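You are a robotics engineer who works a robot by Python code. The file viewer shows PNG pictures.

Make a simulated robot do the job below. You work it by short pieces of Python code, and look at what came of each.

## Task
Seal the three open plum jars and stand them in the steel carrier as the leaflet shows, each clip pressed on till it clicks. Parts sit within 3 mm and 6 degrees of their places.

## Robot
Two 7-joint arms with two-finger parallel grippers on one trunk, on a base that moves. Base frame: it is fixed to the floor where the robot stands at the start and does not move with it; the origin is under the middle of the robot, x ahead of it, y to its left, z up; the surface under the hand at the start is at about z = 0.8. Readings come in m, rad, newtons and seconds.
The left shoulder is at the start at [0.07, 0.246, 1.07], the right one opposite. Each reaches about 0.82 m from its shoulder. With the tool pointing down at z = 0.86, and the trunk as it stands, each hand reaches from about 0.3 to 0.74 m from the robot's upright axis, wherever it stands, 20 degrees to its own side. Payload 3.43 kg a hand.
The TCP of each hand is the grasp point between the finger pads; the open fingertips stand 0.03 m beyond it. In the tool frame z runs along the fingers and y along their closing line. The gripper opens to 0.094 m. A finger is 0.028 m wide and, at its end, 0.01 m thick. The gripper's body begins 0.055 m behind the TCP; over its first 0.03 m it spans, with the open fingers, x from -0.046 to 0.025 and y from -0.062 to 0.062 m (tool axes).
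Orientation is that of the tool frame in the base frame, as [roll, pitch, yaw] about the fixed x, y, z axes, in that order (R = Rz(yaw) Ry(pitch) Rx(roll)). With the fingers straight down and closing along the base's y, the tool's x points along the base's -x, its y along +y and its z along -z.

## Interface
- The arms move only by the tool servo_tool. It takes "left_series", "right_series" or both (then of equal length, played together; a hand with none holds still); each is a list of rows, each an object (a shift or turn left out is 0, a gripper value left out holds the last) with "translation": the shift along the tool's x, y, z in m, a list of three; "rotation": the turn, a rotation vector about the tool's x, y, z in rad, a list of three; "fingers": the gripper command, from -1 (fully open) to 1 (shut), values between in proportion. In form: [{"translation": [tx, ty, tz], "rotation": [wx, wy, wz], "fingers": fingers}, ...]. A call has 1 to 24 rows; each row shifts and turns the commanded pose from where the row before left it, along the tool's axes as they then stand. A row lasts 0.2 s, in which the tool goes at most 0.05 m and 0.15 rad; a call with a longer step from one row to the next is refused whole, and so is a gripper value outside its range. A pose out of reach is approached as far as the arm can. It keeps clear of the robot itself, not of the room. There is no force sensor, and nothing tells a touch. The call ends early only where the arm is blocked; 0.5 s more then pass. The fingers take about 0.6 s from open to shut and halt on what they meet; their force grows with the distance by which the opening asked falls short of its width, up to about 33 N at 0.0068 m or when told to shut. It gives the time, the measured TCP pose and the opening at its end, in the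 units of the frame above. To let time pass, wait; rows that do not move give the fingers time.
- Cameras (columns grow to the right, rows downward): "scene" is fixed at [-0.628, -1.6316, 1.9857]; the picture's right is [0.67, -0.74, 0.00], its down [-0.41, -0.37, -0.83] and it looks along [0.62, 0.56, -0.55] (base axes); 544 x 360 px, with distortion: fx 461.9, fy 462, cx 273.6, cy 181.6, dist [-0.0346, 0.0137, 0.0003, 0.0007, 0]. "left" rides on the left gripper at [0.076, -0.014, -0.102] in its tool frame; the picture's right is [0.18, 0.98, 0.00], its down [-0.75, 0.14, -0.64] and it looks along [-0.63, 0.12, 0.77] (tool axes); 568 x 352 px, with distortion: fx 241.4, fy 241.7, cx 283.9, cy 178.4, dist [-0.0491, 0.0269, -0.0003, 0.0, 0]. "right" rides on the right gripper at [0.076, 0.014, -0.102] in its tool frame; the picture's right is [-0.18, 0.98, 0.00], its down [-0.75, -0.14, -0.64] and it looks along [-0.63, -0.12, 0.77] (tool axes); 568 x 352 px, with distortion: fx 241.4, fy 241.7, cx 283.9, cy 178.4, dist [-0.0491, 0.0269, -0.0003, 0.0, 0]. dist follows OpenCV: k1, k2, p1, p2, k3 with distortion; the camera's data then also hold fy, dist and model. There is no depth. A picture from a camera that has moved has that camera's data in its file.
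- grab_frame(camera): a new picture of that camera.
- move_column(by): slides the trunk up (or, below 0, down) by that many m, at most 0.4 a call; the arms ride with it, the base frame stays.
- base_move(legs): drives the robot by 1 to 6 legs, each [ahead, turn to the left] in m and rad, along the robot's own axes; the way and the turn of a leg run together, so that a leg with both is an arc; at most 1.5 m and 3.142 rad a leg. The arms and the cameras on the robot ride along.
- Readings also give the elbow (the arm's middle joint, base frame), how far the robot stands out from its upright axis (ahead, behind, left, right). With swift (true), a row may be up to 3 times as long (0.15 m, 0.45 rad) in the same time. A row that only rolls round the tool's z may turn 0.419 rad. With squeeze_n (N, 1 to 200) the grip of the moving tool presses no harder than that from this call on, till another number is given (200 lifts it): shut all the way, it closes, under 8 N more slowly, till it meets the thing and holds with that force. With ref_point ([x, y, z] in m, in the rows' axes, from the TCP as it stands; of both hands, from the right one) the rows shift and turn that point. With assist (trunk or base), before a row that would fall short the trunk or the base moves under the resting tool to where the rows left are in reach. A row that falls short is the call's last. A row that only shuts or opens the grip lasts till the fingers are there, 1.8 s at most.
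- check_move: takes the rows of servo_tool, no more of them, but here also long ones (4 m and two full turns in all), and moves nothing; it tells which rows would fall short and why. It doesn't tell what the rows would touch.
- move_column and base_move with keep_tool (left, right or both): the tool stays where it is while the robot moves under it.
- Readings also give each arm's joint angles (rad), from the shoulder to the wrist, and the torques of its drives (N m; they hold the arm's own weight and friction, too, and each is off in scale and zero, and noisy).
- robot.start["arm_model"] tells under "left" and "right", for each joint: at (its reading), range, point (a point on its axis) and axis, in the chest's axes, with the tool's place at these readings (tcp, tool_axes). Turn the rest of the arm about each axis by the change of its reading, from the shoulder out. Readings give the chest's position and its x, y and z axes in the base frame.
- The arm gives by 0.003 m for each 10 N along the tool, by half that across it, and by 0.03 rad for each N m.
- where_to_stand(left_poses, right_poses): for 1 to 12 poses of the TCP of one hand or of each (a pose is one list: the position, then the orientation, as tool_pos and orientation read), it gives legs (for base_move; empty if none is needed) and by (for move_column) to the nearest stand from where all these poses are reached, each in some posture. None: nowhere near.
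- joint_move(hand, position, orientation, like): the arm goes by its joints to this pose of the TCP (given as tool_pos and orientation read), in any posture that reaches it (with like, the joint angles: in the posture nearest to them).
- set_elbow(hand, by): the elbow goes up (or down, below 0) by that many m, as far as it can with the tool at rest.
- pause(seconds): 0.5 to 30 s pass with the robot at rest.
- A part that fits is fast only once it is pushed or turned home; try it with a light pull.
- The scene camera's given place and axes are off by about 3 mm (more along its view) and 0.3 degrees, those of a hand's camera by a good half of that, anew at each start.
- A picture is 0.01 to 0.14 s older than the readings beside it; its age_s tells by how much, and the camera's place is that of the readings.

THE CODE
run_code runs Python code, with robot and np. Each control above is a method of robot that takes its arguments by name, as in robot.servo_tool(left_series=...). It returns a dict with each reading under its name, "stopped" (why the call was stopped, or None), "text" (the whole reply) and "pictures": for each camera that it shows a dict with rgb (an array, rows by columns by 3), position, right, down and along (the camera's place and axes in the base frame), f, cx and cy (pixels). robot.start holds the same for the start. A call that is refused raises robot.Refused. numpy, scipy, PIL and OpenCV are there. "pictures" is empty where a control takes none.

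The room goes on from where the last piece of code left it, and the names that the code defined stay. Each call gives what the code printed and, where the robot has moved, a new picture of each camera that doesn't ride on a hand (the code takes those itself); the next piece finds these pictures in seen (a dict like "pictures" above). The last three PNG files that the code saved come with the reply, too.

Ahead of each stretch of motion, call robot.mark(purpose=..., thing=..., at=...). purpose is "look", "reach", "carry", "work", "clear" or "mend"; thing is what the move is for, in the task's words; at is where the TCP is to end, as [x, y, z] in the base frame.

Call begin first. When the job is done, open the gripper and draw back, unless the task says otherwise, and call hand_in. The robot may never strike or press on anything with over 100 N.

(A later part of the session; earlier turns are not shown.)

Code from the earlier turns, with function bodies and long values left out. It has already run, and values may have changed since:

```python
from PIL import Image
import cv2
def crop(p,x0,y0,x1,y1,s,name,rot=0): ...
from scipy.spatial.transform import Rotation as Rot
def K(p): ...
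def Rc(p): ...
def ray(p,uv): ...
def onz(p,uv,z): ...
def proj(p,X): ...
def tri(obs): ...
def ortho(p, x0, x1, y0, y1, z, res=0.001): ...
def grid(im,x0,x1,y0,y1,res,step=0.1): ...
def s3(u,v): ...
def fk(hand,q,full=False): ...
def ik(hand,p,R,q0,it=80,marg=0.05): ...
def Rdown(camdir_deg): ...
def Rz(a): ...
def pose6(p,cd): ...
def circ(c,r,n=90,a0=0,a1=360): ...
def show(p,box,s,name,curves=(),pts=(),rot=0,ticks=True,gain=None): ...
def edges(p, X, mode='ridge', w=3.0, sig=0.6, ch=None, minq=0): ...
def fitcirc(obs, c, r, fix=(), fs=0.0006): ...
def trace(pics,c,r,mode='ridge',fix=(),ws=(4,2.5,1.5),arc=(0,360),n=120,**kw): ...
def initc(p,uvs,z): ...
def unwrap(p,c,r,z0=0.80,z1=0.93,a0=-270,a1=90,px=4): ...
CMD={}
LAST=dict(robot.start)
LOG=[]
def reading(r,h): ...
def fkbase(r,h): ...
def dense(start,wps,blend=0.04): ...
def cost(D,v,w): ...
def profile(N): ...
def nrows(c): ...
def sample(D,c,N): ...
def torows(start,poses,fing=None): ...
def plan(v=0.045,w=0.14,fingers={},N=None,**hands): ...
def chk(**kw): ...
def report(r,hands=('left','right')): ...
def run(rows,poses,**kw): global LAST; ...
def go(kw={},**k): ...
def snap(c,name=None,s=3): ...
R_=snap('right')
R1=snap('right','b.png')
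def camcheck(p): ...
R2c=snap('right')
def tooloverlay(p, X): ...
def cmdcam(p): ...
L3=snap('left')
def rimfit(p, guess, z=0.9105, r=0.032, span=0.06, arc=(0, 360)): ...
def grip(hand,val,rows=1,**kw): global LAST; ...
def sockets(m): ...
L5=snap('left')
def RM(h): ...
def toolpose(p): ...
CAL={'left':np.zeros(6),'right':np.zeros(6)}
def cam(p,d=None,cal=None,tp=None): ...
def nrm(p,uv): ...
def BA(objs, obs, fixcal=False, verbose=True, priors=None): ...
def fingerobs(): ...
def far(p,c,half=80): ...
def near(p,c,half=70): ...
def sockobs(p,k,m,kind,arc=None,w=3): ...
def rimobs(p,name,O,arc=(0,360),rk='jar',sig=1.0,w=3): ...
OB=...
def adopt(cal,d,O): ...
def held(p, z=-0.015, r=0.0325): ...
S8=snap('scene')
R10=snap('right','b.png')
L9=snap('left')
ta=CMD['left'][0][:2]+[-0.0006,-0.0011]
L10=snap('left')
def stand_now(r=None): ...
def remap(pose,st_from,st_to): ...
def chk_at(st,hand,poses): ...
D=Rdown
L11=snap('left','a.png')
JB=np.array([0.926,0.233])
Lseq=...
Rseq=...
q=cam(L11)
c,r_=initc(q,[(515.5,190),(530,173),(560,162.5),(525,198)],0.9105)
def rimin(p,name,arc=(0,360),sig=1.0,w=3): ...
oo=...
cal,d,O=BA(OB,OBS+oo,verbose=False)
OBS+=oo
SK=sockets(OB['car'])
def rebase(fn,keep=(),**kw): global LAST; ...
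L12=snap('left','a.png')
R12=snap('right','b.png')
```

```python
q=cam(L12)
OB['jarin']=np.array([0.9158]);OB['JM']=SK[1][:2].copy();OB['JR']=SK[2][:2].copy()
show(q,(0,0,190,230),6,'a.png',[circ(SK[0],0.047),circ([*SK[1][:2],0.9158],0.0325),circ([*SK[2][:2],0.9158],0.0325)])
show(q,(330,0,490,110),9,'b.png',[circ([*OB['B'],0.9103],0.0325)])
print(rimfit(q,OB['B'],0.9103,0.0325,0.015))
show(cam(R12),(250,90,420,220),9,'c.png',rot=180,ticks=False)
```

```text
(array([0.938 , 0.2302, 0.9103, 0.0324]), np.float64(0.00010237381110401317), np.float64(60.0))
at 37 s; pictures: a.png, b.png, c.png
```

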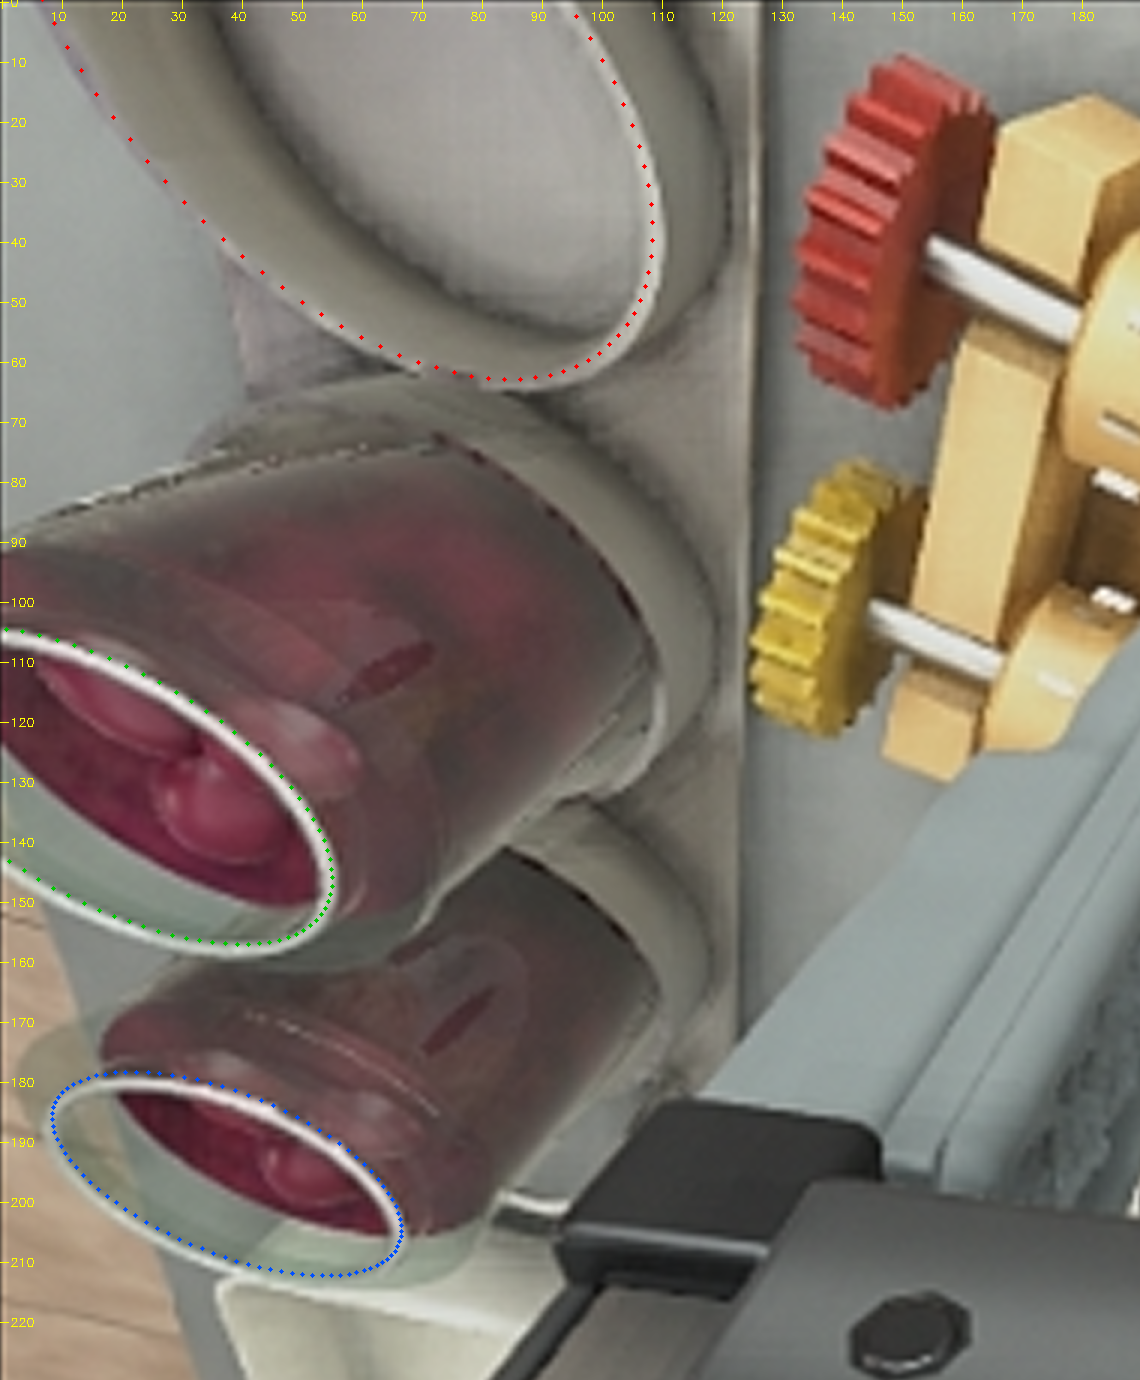

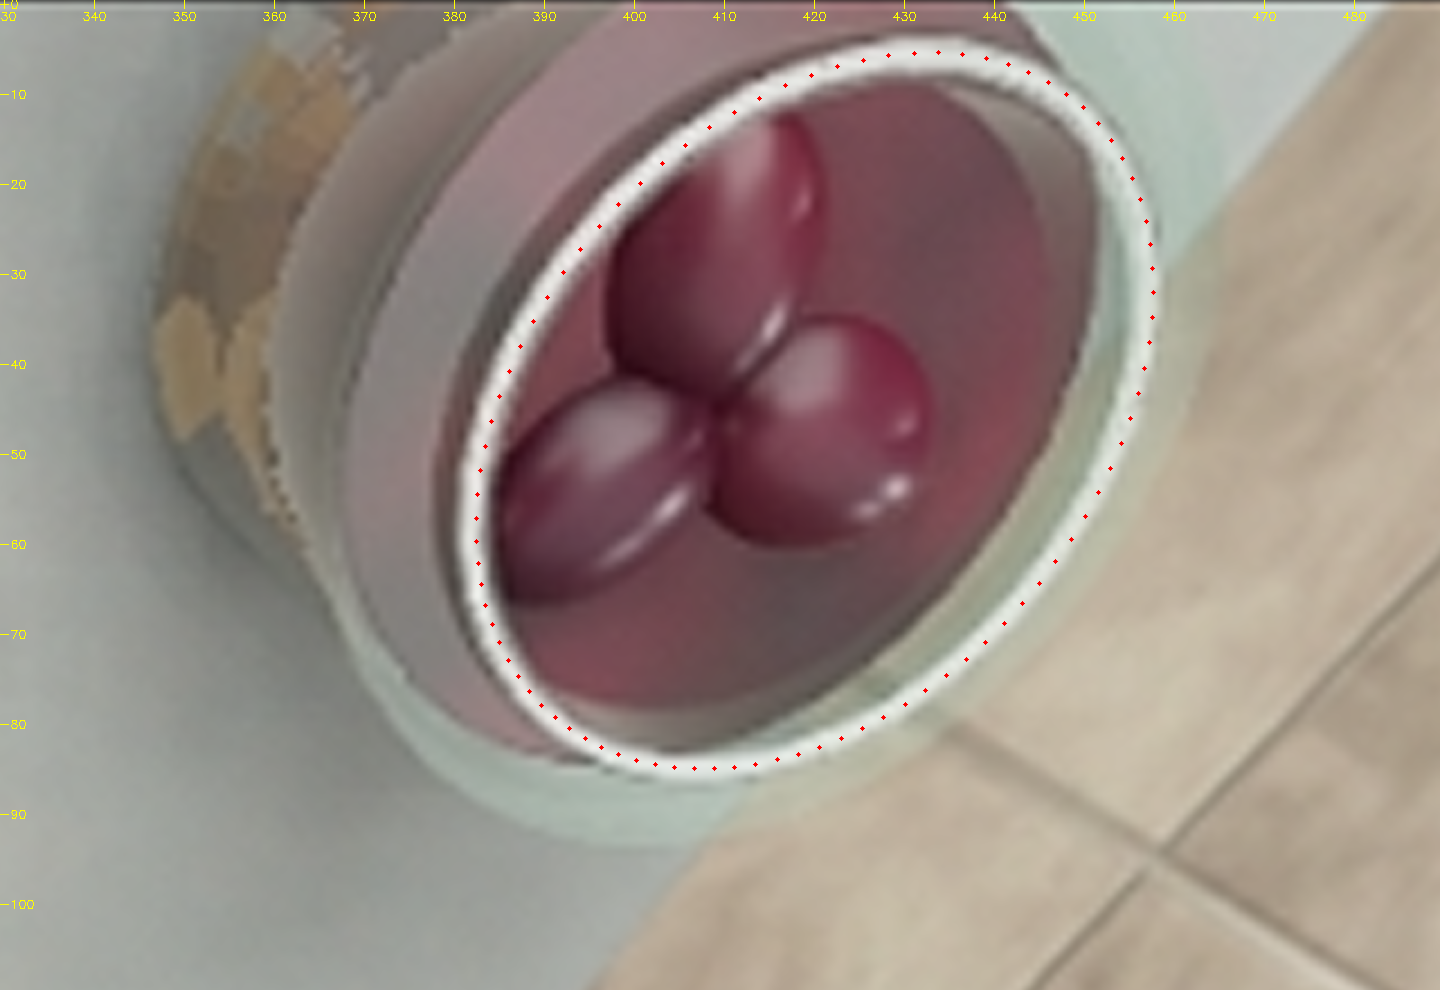

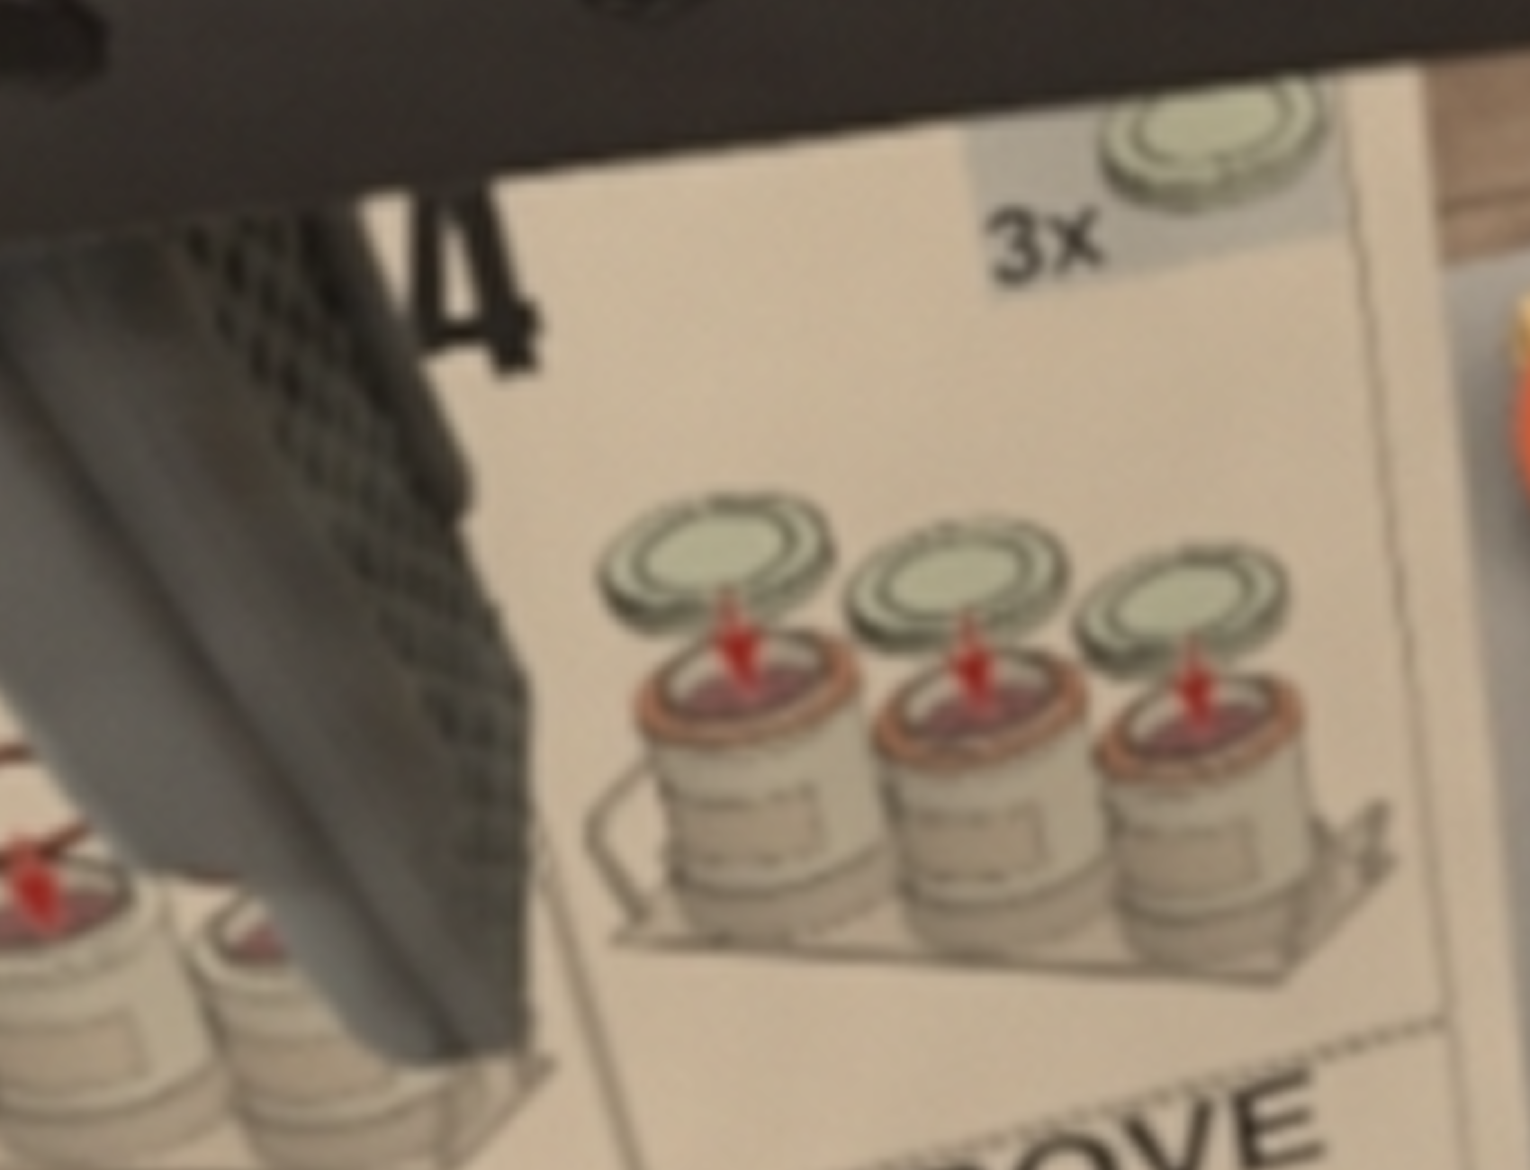

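```python
def top(p,c,z,ang,half=0.045,res=0.0002):
    g=np.arange(-half,half,res);U,V=np.meshgrid(g,g);a=np.radians(ang)
    dn=np.array([np.cos(a),np.sin(a)]);rt=np.array([-np.sin(a),np.cos(a)])
    X=np.c_[c[0]+U.ravel()*rt[0]+V.ravel()*dn[0],c[1]+U.ravel()*rt[1]+V.ravel()*dn[1],np.full(U.size,z)]
    uv=proj(p,X).reshape(U.shape+(2,)).astype(np.float32);return cv2.remap(p['rgb'],uv[...,0],uv[...,1],cv2.INTER_CUBIC)
Image.fromarray(np.hstack([top(cam(L5),OB['A'],0.895,-58),top(cam(R2c),OB['C'],0.895,-91.5),top(cam(L12),[0.938,0.2302],0.895,0)])).save('a.png')
```

```text
at 37 s; pictures: a.png
```

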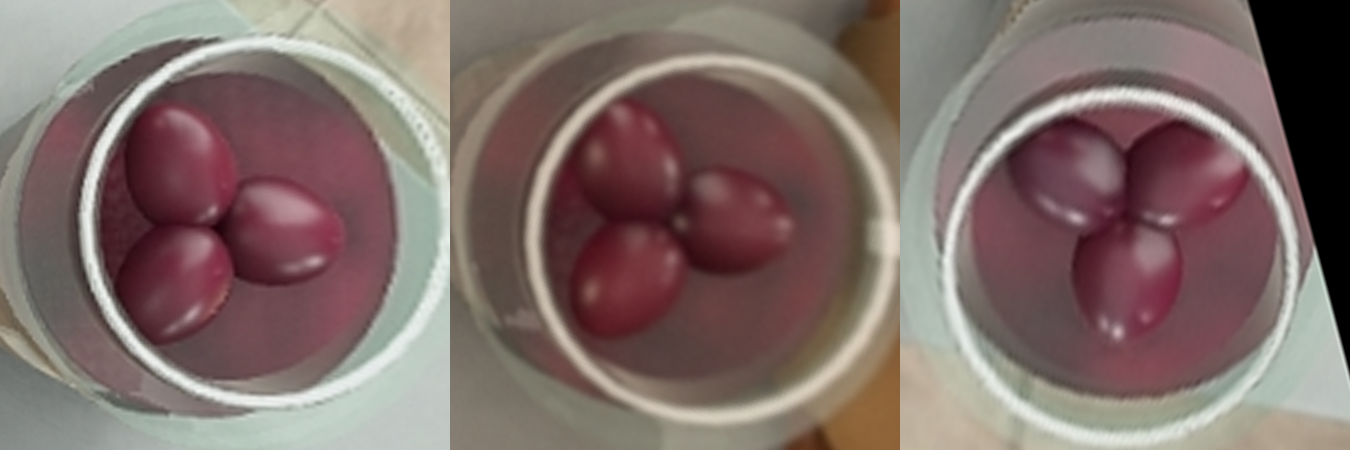

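```python
JB=np.array([0.938,0.2302])
print(onz(cam(L12),[(305,92),(296,80)],0.85))
chk(left=[([*JB,0.98],D(95)),([*JB,0.897],D(95)),([*JB,0.98],D(95))])
robot.mark(purpose='reach',thing='far plum jar',at=[*JB,0.897])
r=go(left=[([JB[0]-0.008,JB[1]-0.004,0.985],D(95),0.025),([*JB,0.953],D(95))],v=0.035)
L13=snap('left','a.png');q=cam(L13)
x,e,sc=rimfit(q,JB,0.9103,0.0325,0.04);print(x,e,sc,q['tool'][0])
off=x[:2]-q['tool'][0][:2];print('offset',off)
if np.linalg.norm(off)<0.0025 and sc>40:
    tb=CMD['left'][0][:2]+off
    r=go(left=[([*tb,0.945],D(95),0.003),([*tb,0.897],D(95))],v=0.02)
    r=grip('left',1)
    L14=snap('left','b.png');print(held(L14))
```

```text
[[0.8621 0.1446 0.85  ]
 [0.8468 0.1557 0.85  ]]
8 rows: every row is in reach
left t 39.2 pos [0.9401 0.2298 0.9518] err mm [ 2.1 -0.4 -1.2] fk [ 2.  -1.2 -1. ] rot [-0.     0.003 -0.003] open 0.0941 q [1.993, 0.305, 0.595, 0.686, -0.136, -1.731, -0.763]
pic 33 left
[0.9379 0.2294 0.9103 0.0326] 0.00014861388018780688 60.0 [0.9404 0.2302 0.9518]
offset [-0.0025 -0.0008]
at 39 s; pictures: scene, a.png
```

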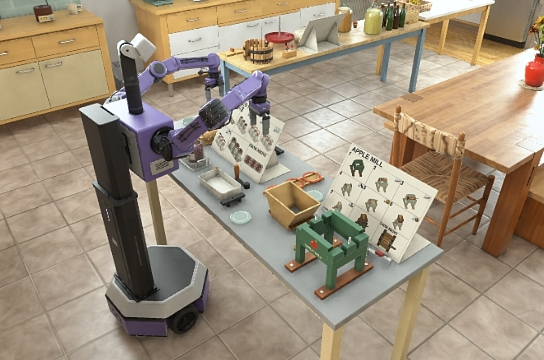

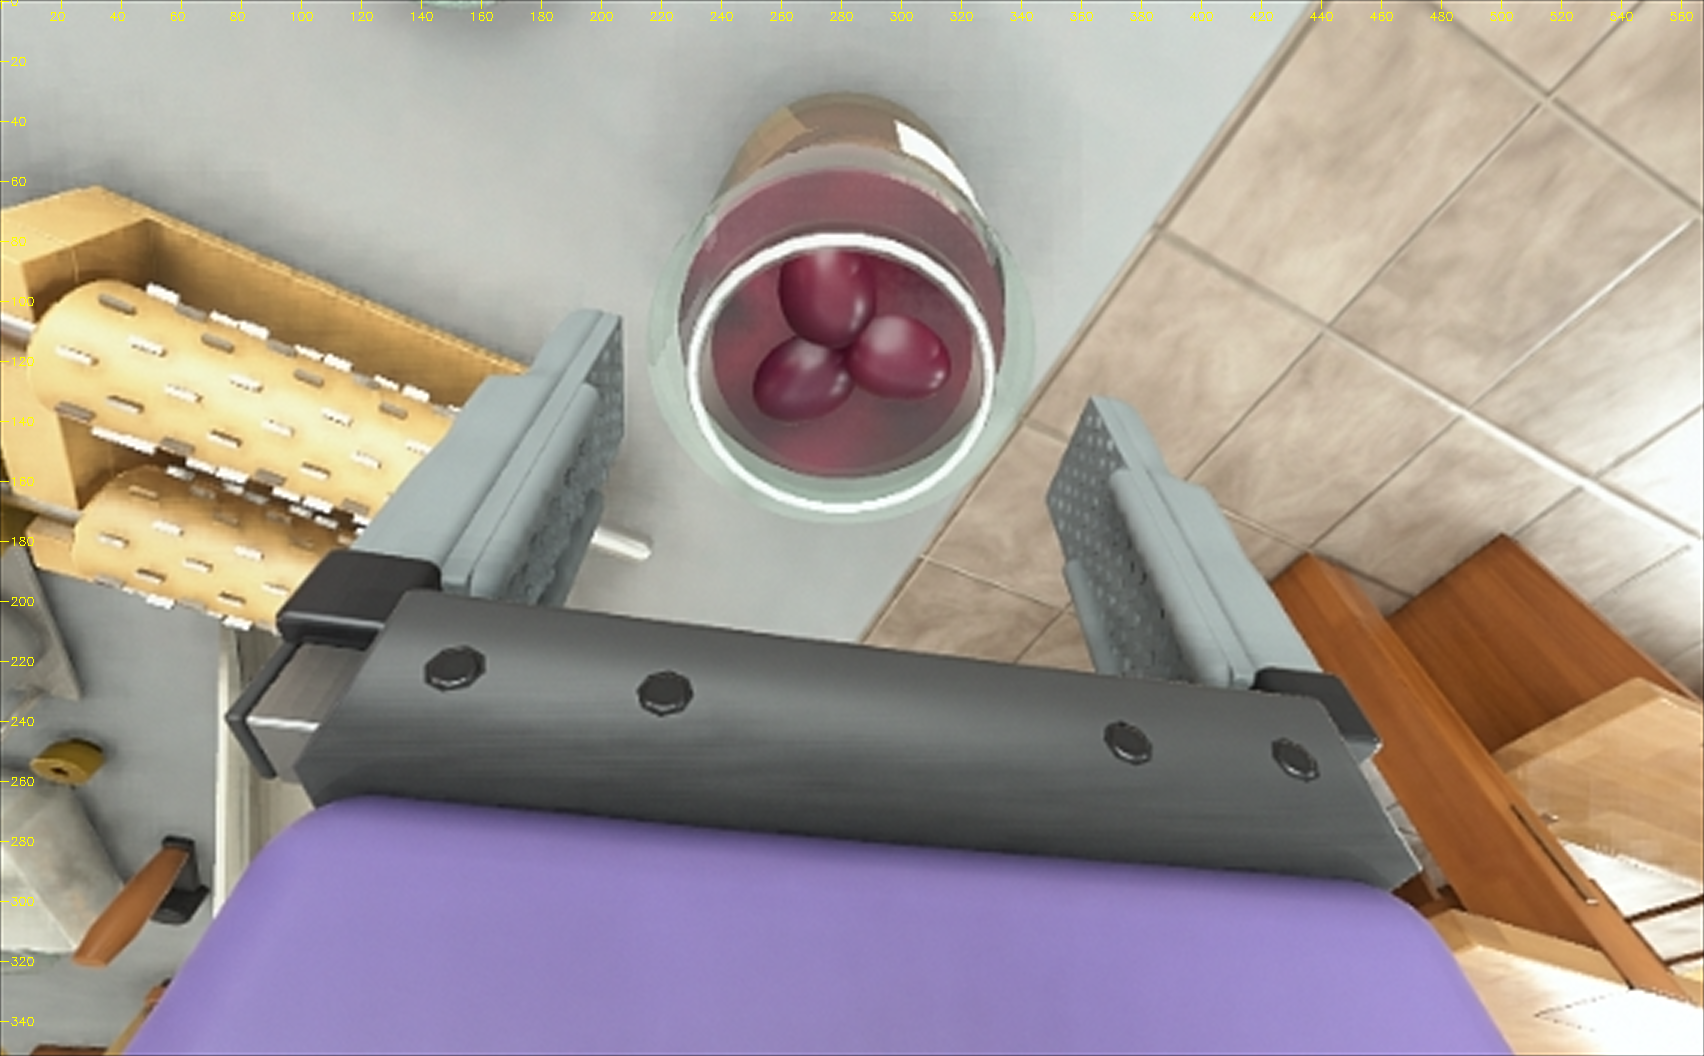

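```python
def resync(h,n=2):
    # shift my record of the commanded place by the mean free-air error of the last readings
    es=[0.5*(reading(r,h)[0]+fkbase(r,h)[0])-c[h][0] for c,r in LOG[-n:]]
    print('resync',np.round(np.mean(es,0)*1e3,1));CMD[h]=(CMD[h][0]+np.mean(es,0),CMD[h][1])
tb=CMD['left'][0][:2]+[-0.0022,-0.0005]
r=go(left=[([*tb,0.945],D(95),0.003),([*tb,0.8975],D(95))],v=0.02)
r=grip('left',1)
L14=snap('left','b.png');print(held(L14))
t,Rr=cam(L14)['tool']
Image.fromarray(unwrap(cam(L14),t+Rr@[held(L14)[0][0],-held(L14)[0][1],0],0.0412,0.80,0.92,0,360)).save('a.png')
```

```text
left t 40.7 pos [0.9383 0.2301 0.8959] err mm [ 2.5  0.4 -1.6] fk [ 2.1 -0.7 -1.7] rot [ 0.002  0.001 -0.003] open 0.0941 q [1.939, 0.321, 0.565, 0.759, -0.199, -1.571, -0.812]
left t 41.6 pos [0.9372 0.2296 0.8956] err mm [ 1.4 -0.1 -1.9] fk [ 1.7  0.2 -0.9] rot [ 0.002 -0.001 -0.   ] open 0.0884 q [1.946, 0.325, 0.562, 0.771, -0.206, -1.56, -0.81]
pic 34 left
(array([-0.0003, -0.0004,  0.0149,  0.0325]), np.float64(9.14474376047282e-05))
at 42 s; pictures: scene, b.png, a.png
```

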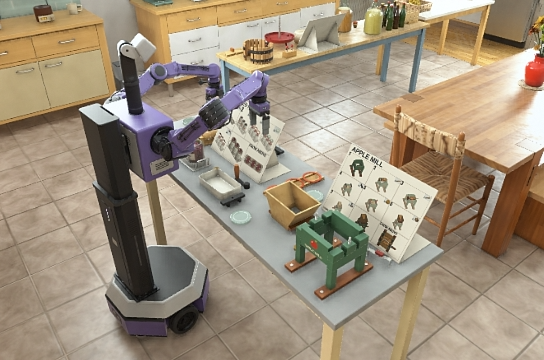

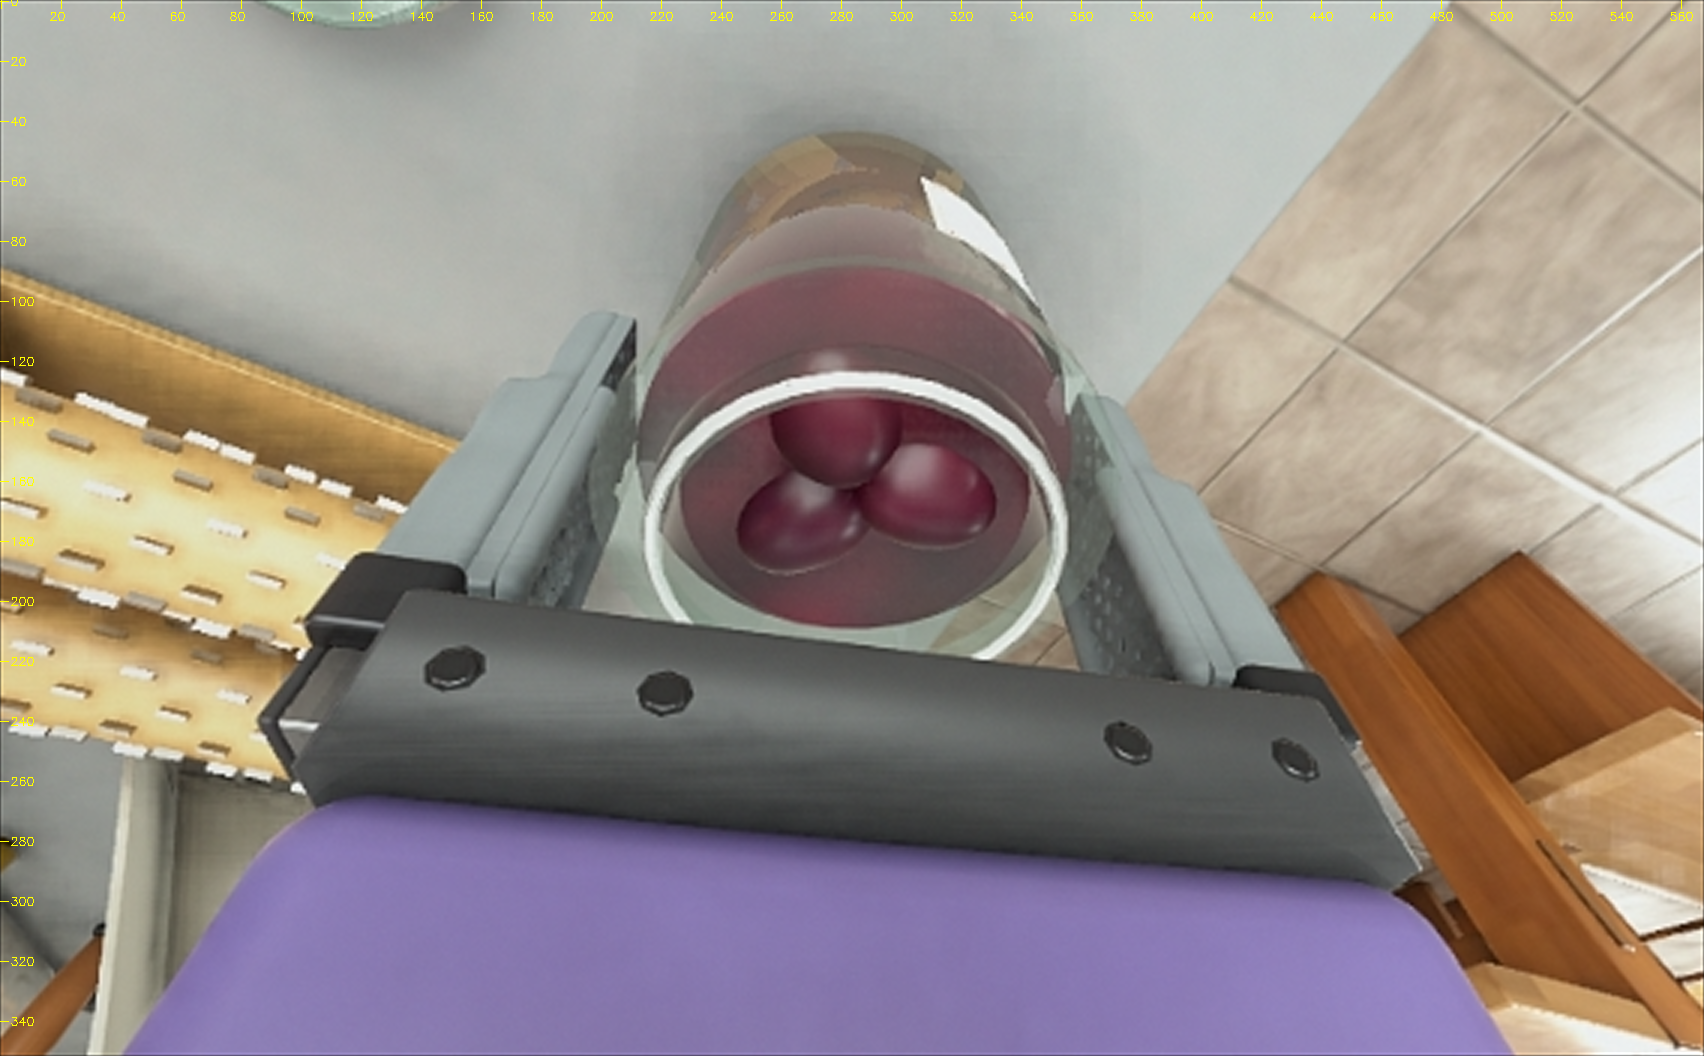

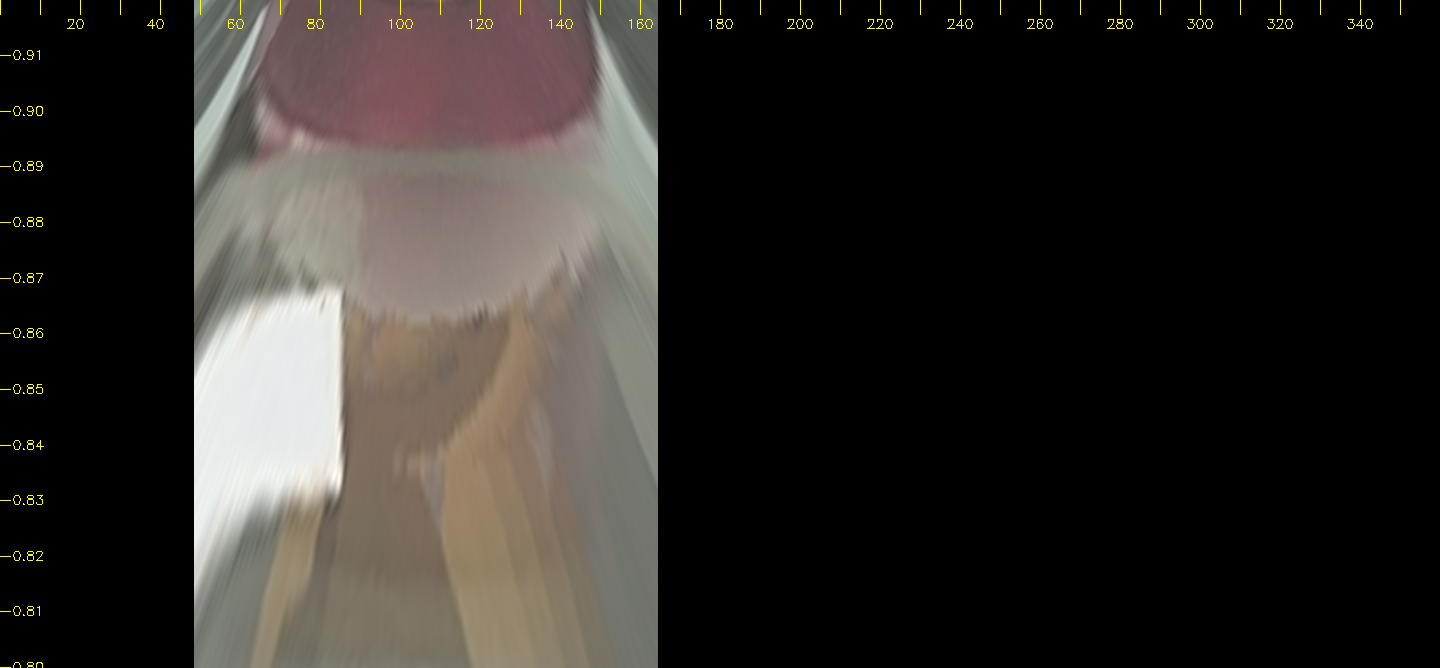

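```python
resync('left',3)
p0=CMD['left'][0]
ts=SK[0][:2]+0.0003*np.array([np.cos(np.radians(235)),np.sin(np.radians(235))])
wl=[([p0[0]-0.005,p0[1],1.002],D(100),0.035),([0.72,0.21,1.008],D(185),0.06),([ts[0]+0.004,ts[1]+0.004,1.0],D(233),0.025),([*ts,0.945],D(235.5))]
chk(left=wl+[([*ts,0.90],D(235.5))],v=0.05,w=0.15)
robot.mark(purpose='carry',thing='far plum jar',at=[*ts,0.901])
r=go(left=wl,v=0.035,w=0.13)
L15=snap('left');q=cam(L15);print(q['tool'][0],Rot.from_matrix(q['tool'][1]@CMD['left'][1].T).as_rotvec(),held(L15))
show(q,(130,0,440,220),5,'a.png',[circ(SK[0],0.0455),circ(SK[0],0.0483),circ([*SK[1][:2],0.916],0.0325),circ(q['tool'][0]+q['tool'][1]@[-0.0003,0.0004,0.096],0.0412)])
```

```text
resync [ 2.  -0.3 -1.4]
21 rows: every row is in reach
left t 47.0 pos [0.5744 0.1504 0.945 ] err mm [-0.5  3.4  0. ] fk [0.4 2.6 0.5] rot [ 0.001  0.001 -0.007] open 0.0884 q [2.789, 0.915, 0.628, 2.492, -0.634, -1.426, 2.597]
pic 35 left
[0.5746 0.15   0.9446] [ 0.002   0.0009 -0.008 ] (array([-0.0007, -0.0006,  0.0149,  0.0325]), np.float64(4.8604892382779485e-05))
at 47 s; pictures: scene, a.png
```

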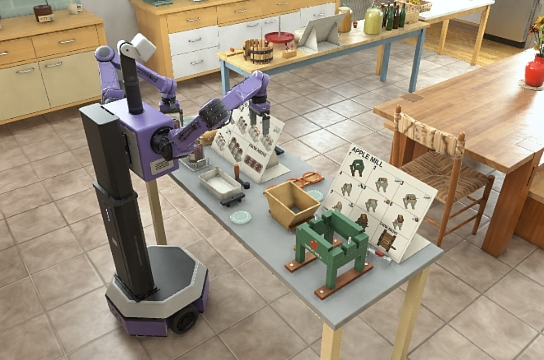

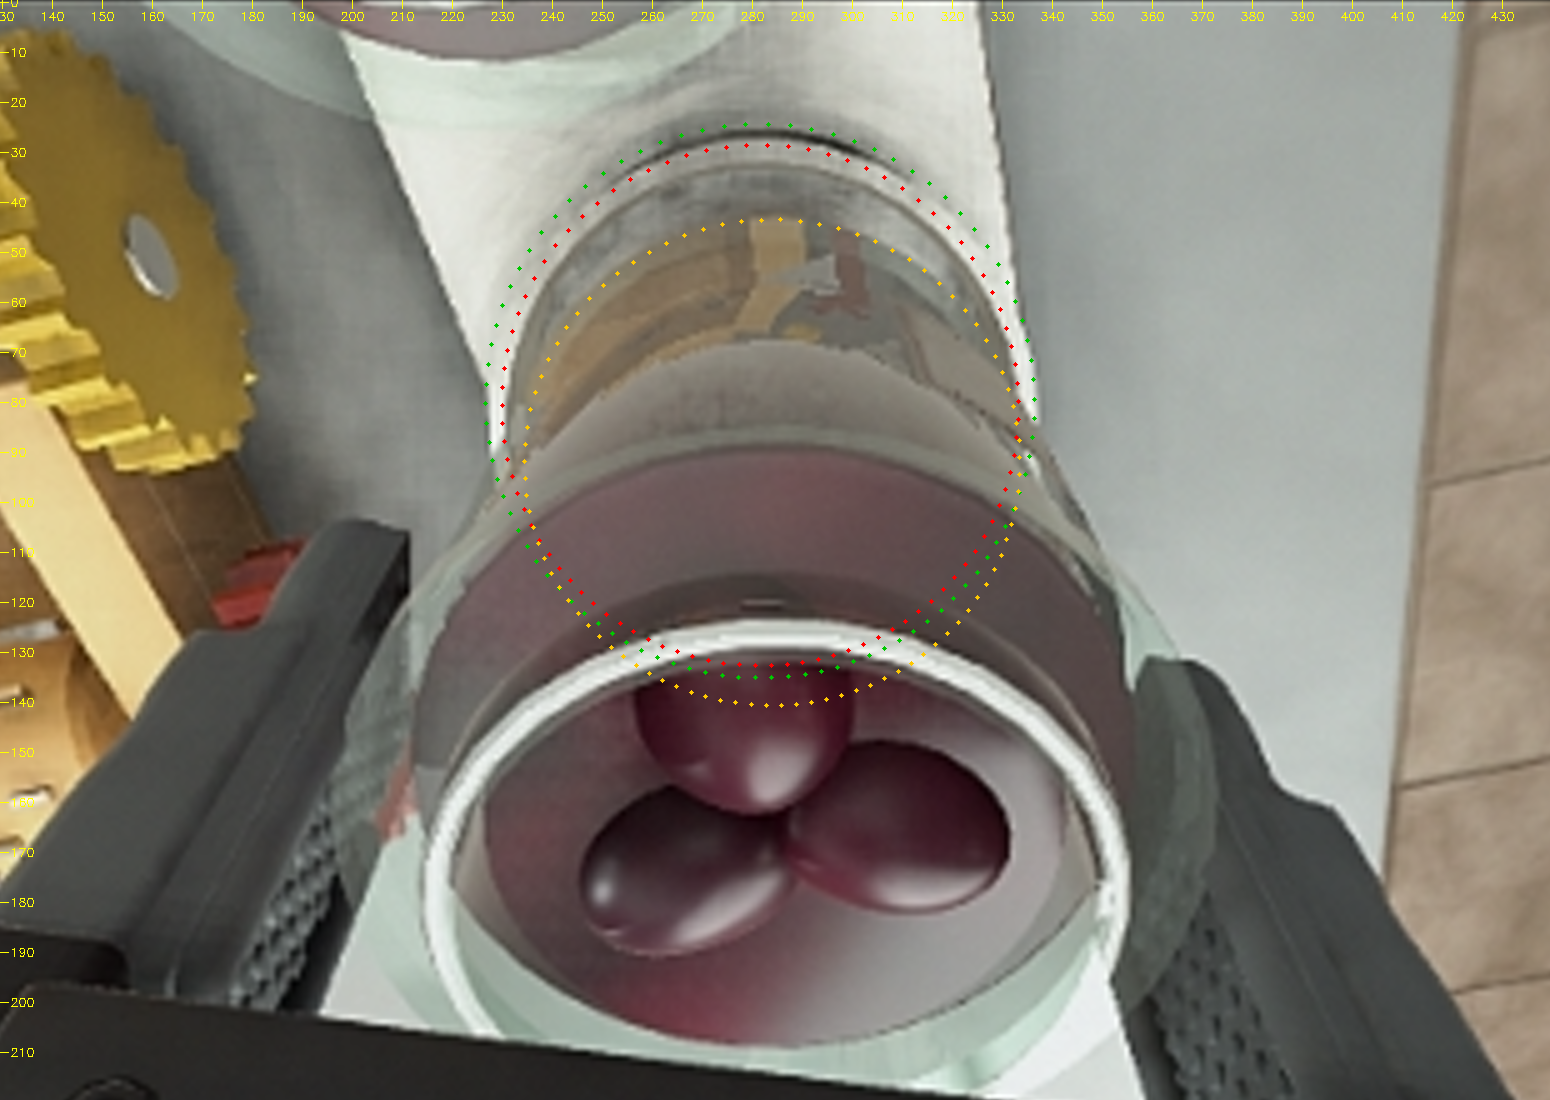

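```python
oo=[sockobs(L15,0,OB['car'],'out',(150,335),3),rimin(L12,'JM',(-60,150)),rimin(L12,'JR'),rimobs(L12,'B',OB),rimobs(L13,'B',OB),sockobs(L12,0,OB['car'],'out',(-90,20),2)]
cal,d,O=BA(OB,OBS+oo,verbose=False);adopt(cal,d,O);OBS+=oo;SK=sockets(OB['car']);print(CAL,SK,{k:OB[k] for k in ['B','JM','JR','jarin']},d[L15['id']])
q=cam(L15);t,Rr=q['tool'];hx=held(L15)[0];jb=t+Rr@[hx[0],-hx[1],0.096];print('jar bottom',jb,'socket',SK[0],'d',SK[0][:2]-jb[:2])
print(trace([q],SK[0],0.0483,'down',fix='zr',arc=(150,335),ws=(2,1.5))[:2])
show(q,(200,0,370,120),9,'a.png',[circ(SK[0],0.0455),circ(SK[0],0.0483),circ(jb,0.0412)],pts=oo[0][3])
ts=CMD['left'][0][:2]+SK[0][:2]-jb[:2]
print(stand_now());chk(left=[([*ts,0.935],D(235.5)),([*ts,0.90],D(235.5))],v=0.014)
```

```text
{'left': array([ 0.0003, -0.0006,  0.0006, -0.003 , -0.0001,  0.0011]), 'right': array([ 0.0002,  0.    , -0.0012,  0.0008, -0.0013, -0.0007])} [array([0.5751, 0.1475, 0.8313]), array([0.558 , 0.0409, 0.8313]), array([ 0.5409, -0.0657,  0.8313])] {'B': array([0.9377, 0.2304]), 'JM': array([0.5581, 0.0413]), 'JR': array([ 0.5408, -0.0665]), 'jarin': array([0.9179])} [-0.0003 -0.0013 -0.0004 -0.0003  0.     -0.    ]
jar bottom [0.5741 0.1496 0.8482] socket [0.5751 0.1475 0.8313] d [ 0.001  -0.0021]
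(array([0.5751, 0.1479, 0.8313, 0.0483]), np.float64(0.00012872294087650643))
[ 0.2466 -0.0102 -5.0025  0.0019]
6 rows: every row is in reach
at 47 s; pictures: scene, a.png
```

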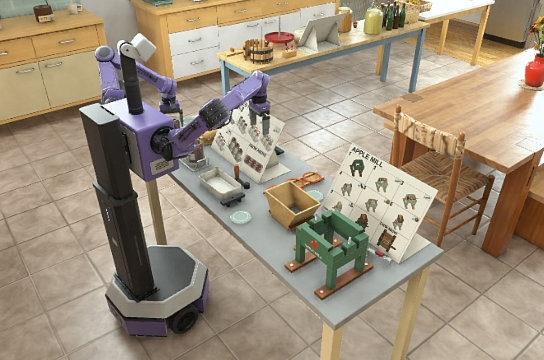

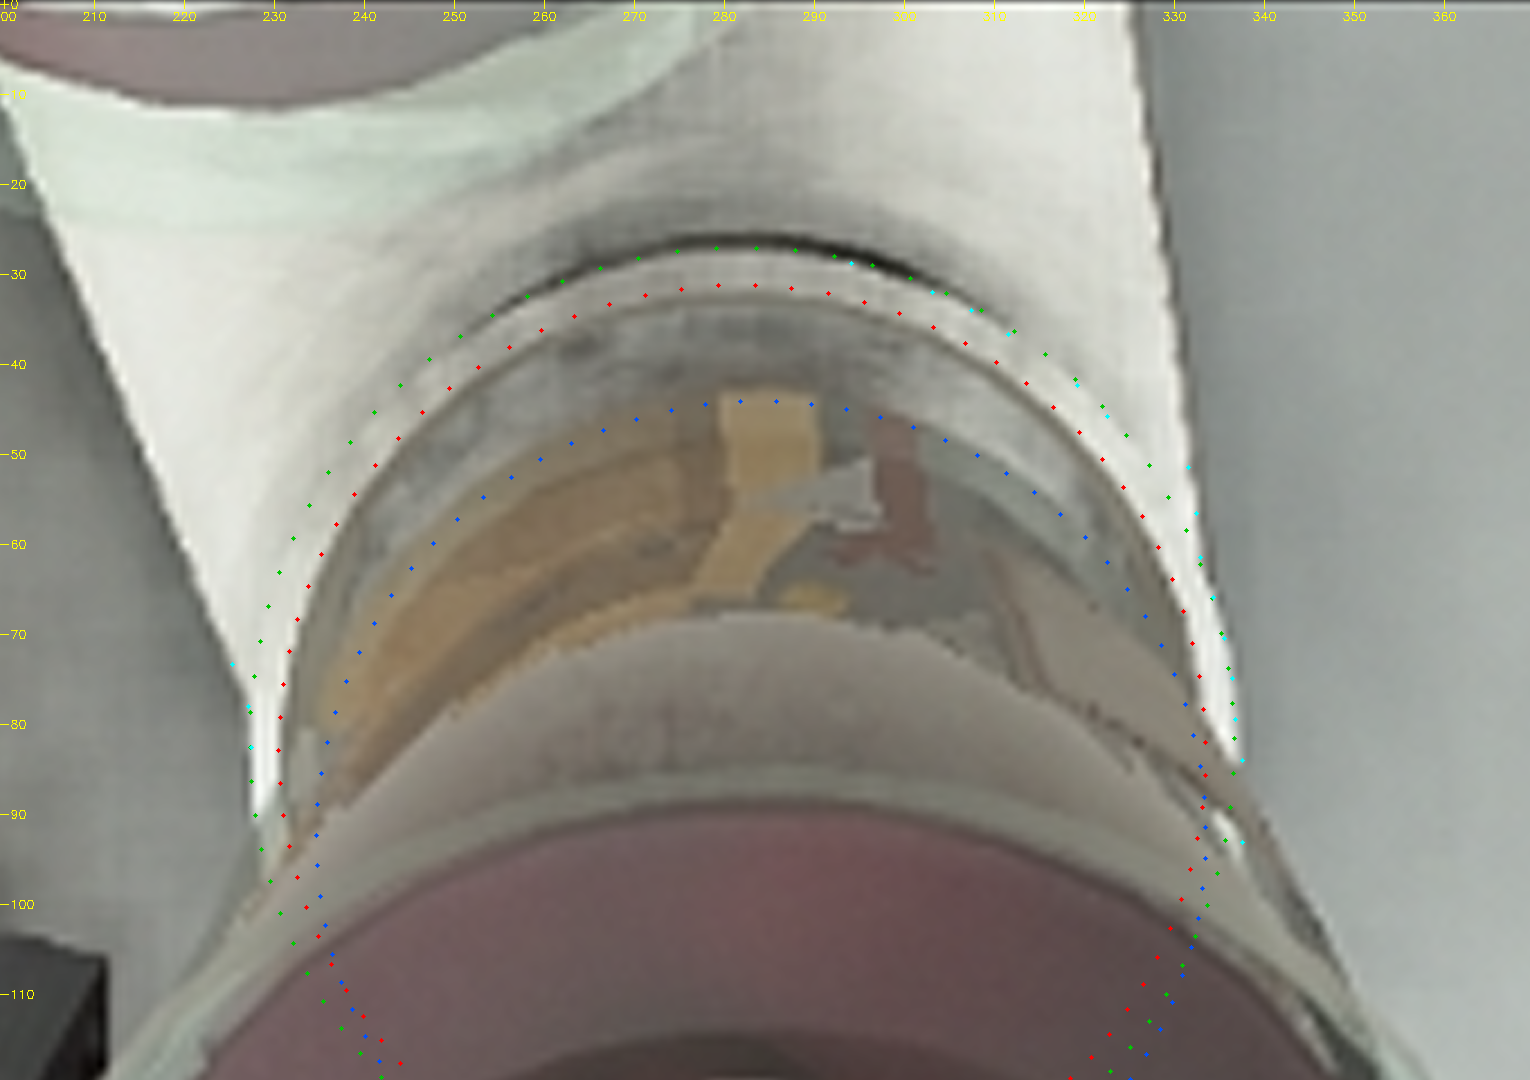

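```python
def tochest(pose,st):
    R=Rz(np.radians(st[2]));return R.T@(np.array(pose[0],float)-[st[0],st[1],1.07+st[3]]),R.T@pose[1]
st=stand_now();q0=LAST['left_joint angles']
for z in [0.945,0.93,0.915,0.90]:
    for dz in [0,-0.03]:
        s=st.copy();s[3]+=dz
        pp,RR=tochest(([0.5755,0.148,z],D(235.5)),s);qq,e=ik('left',pp,RR,q0,marg=0.0);print(z,dz,qq,round(e*1e3,2))
print([ (round(r['time_s']),r['chest position']) for c,r in LOG[-8:]])
```

```text
0.945 0 [ 2.784   0.9089  0.6307  2.4908 -0.636  -1.4167  2.6043] 0.01
0.945 -0.03 [ 2.8574  0.9143  0.6599  2.4592 -0.5067 -1.5037  2.5951] 0.01
0.93 0 [ 2.7447  0.9021  0.6153  2.5023 -0.7027 -1.3724  2.6106] 0.0
0.93 -0.03 [ 2.8216  0.9129  0.6456  2.4764 -0.5706 -1.4604  2.5992] 0.0
0.915 0 [ 2.7037  0.8925  0.5998  2.5107 -0.7706 -1.3278  2.6183] 0.02
0.915 -0.03 [ 2.784   0.9089  0.6307  2.4908 -0.636  -1.4167  2.6043] 0.01
0.9 0 [ 2.6598  0.8797  0.585   2.5133 -0.8387 -1.2835  2.6274] 1.02
0.9 -0.03 [ 2.7447  0.9021  0.6153  2.5023 -0.7027 -1.3724  2.6106] 0.0
[(32, [0.0003, 0.0003, 1.0682]), (32, [0.0001, 0.0003, 1.0681]), (35, [0.0012, 0.0006, 1.0695]), (37, [0.2444, -0.0106, 1.0698]), (39, [0.2458, -0.0112, 1.0705]), (41, [0.2458, -0.0112, 1.0705]), (42, [0.2454, -0.0111, 1.0705]), (47, [0.2466, -0.0102, 1.0719])]
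at 47 s; pictures: none, as the robot has not moved
```

```python
ts=CMD['left'][0][:2]+[0.0007,-0.0018]
r=go(left=[([*ts,0.937],D(235.8),0.003),([*ts,0.8998],D(235.8))],v=0.014,w=0.06)
L16=snap('left');print(held(L16));print(r['left_joint torques'],LOG[-2][1]['left_joint torques'],r['chest position'])
q=cam(L16);t,Rr=q['tool'];hx=held(L16)[0];jb=t+Rr@[hx[0],-hx[1],0.08];print(jb,Rot.from_matrix(Rr@CMD['left'][1].T).as_rotvec())
print(trace([q],SK[0],0.0483,'down',fix='zr',arc=(150,335),ws=(3,1.5))[:2])
show(q,(200,0,370,140),9,'a.png',[circ(SK[0],0.0455),circ(SK[0],0.0483)])
```

```text
left t 48.5 pos [0.5762 0.1474 0.9015] err mm [0.6 2.2 1.7] fk [0.9 1.9 3. ] rot [ 0.001  0.001 -0.002] open 0.0884 q [2.665, 0.876, 0.592, 2.508, -0.82, -1.293, 2.623]
pic 36 left
(array([-0.0005, -0.0005,  0.0152,  0.0325]), np.float64(5.2777227521449976e-05))
[12.13, -2.35, 6.25, -4.88, 0.11, 0.22, -0.18] [11.84, -1.99, 7.87, -7.6, -0.1, 0.14, -0.13] [0.2462, -0.0105, 1.0714]
[0.5759 0.1478 0.8223] [ 0.0005  0.0014 -0.0042]
(array([0.5749, 0.1484, 0.8313, 0.0483]), np.float64(0.00013594217497104807))
at 48 s; pictures: scene, a.png
```

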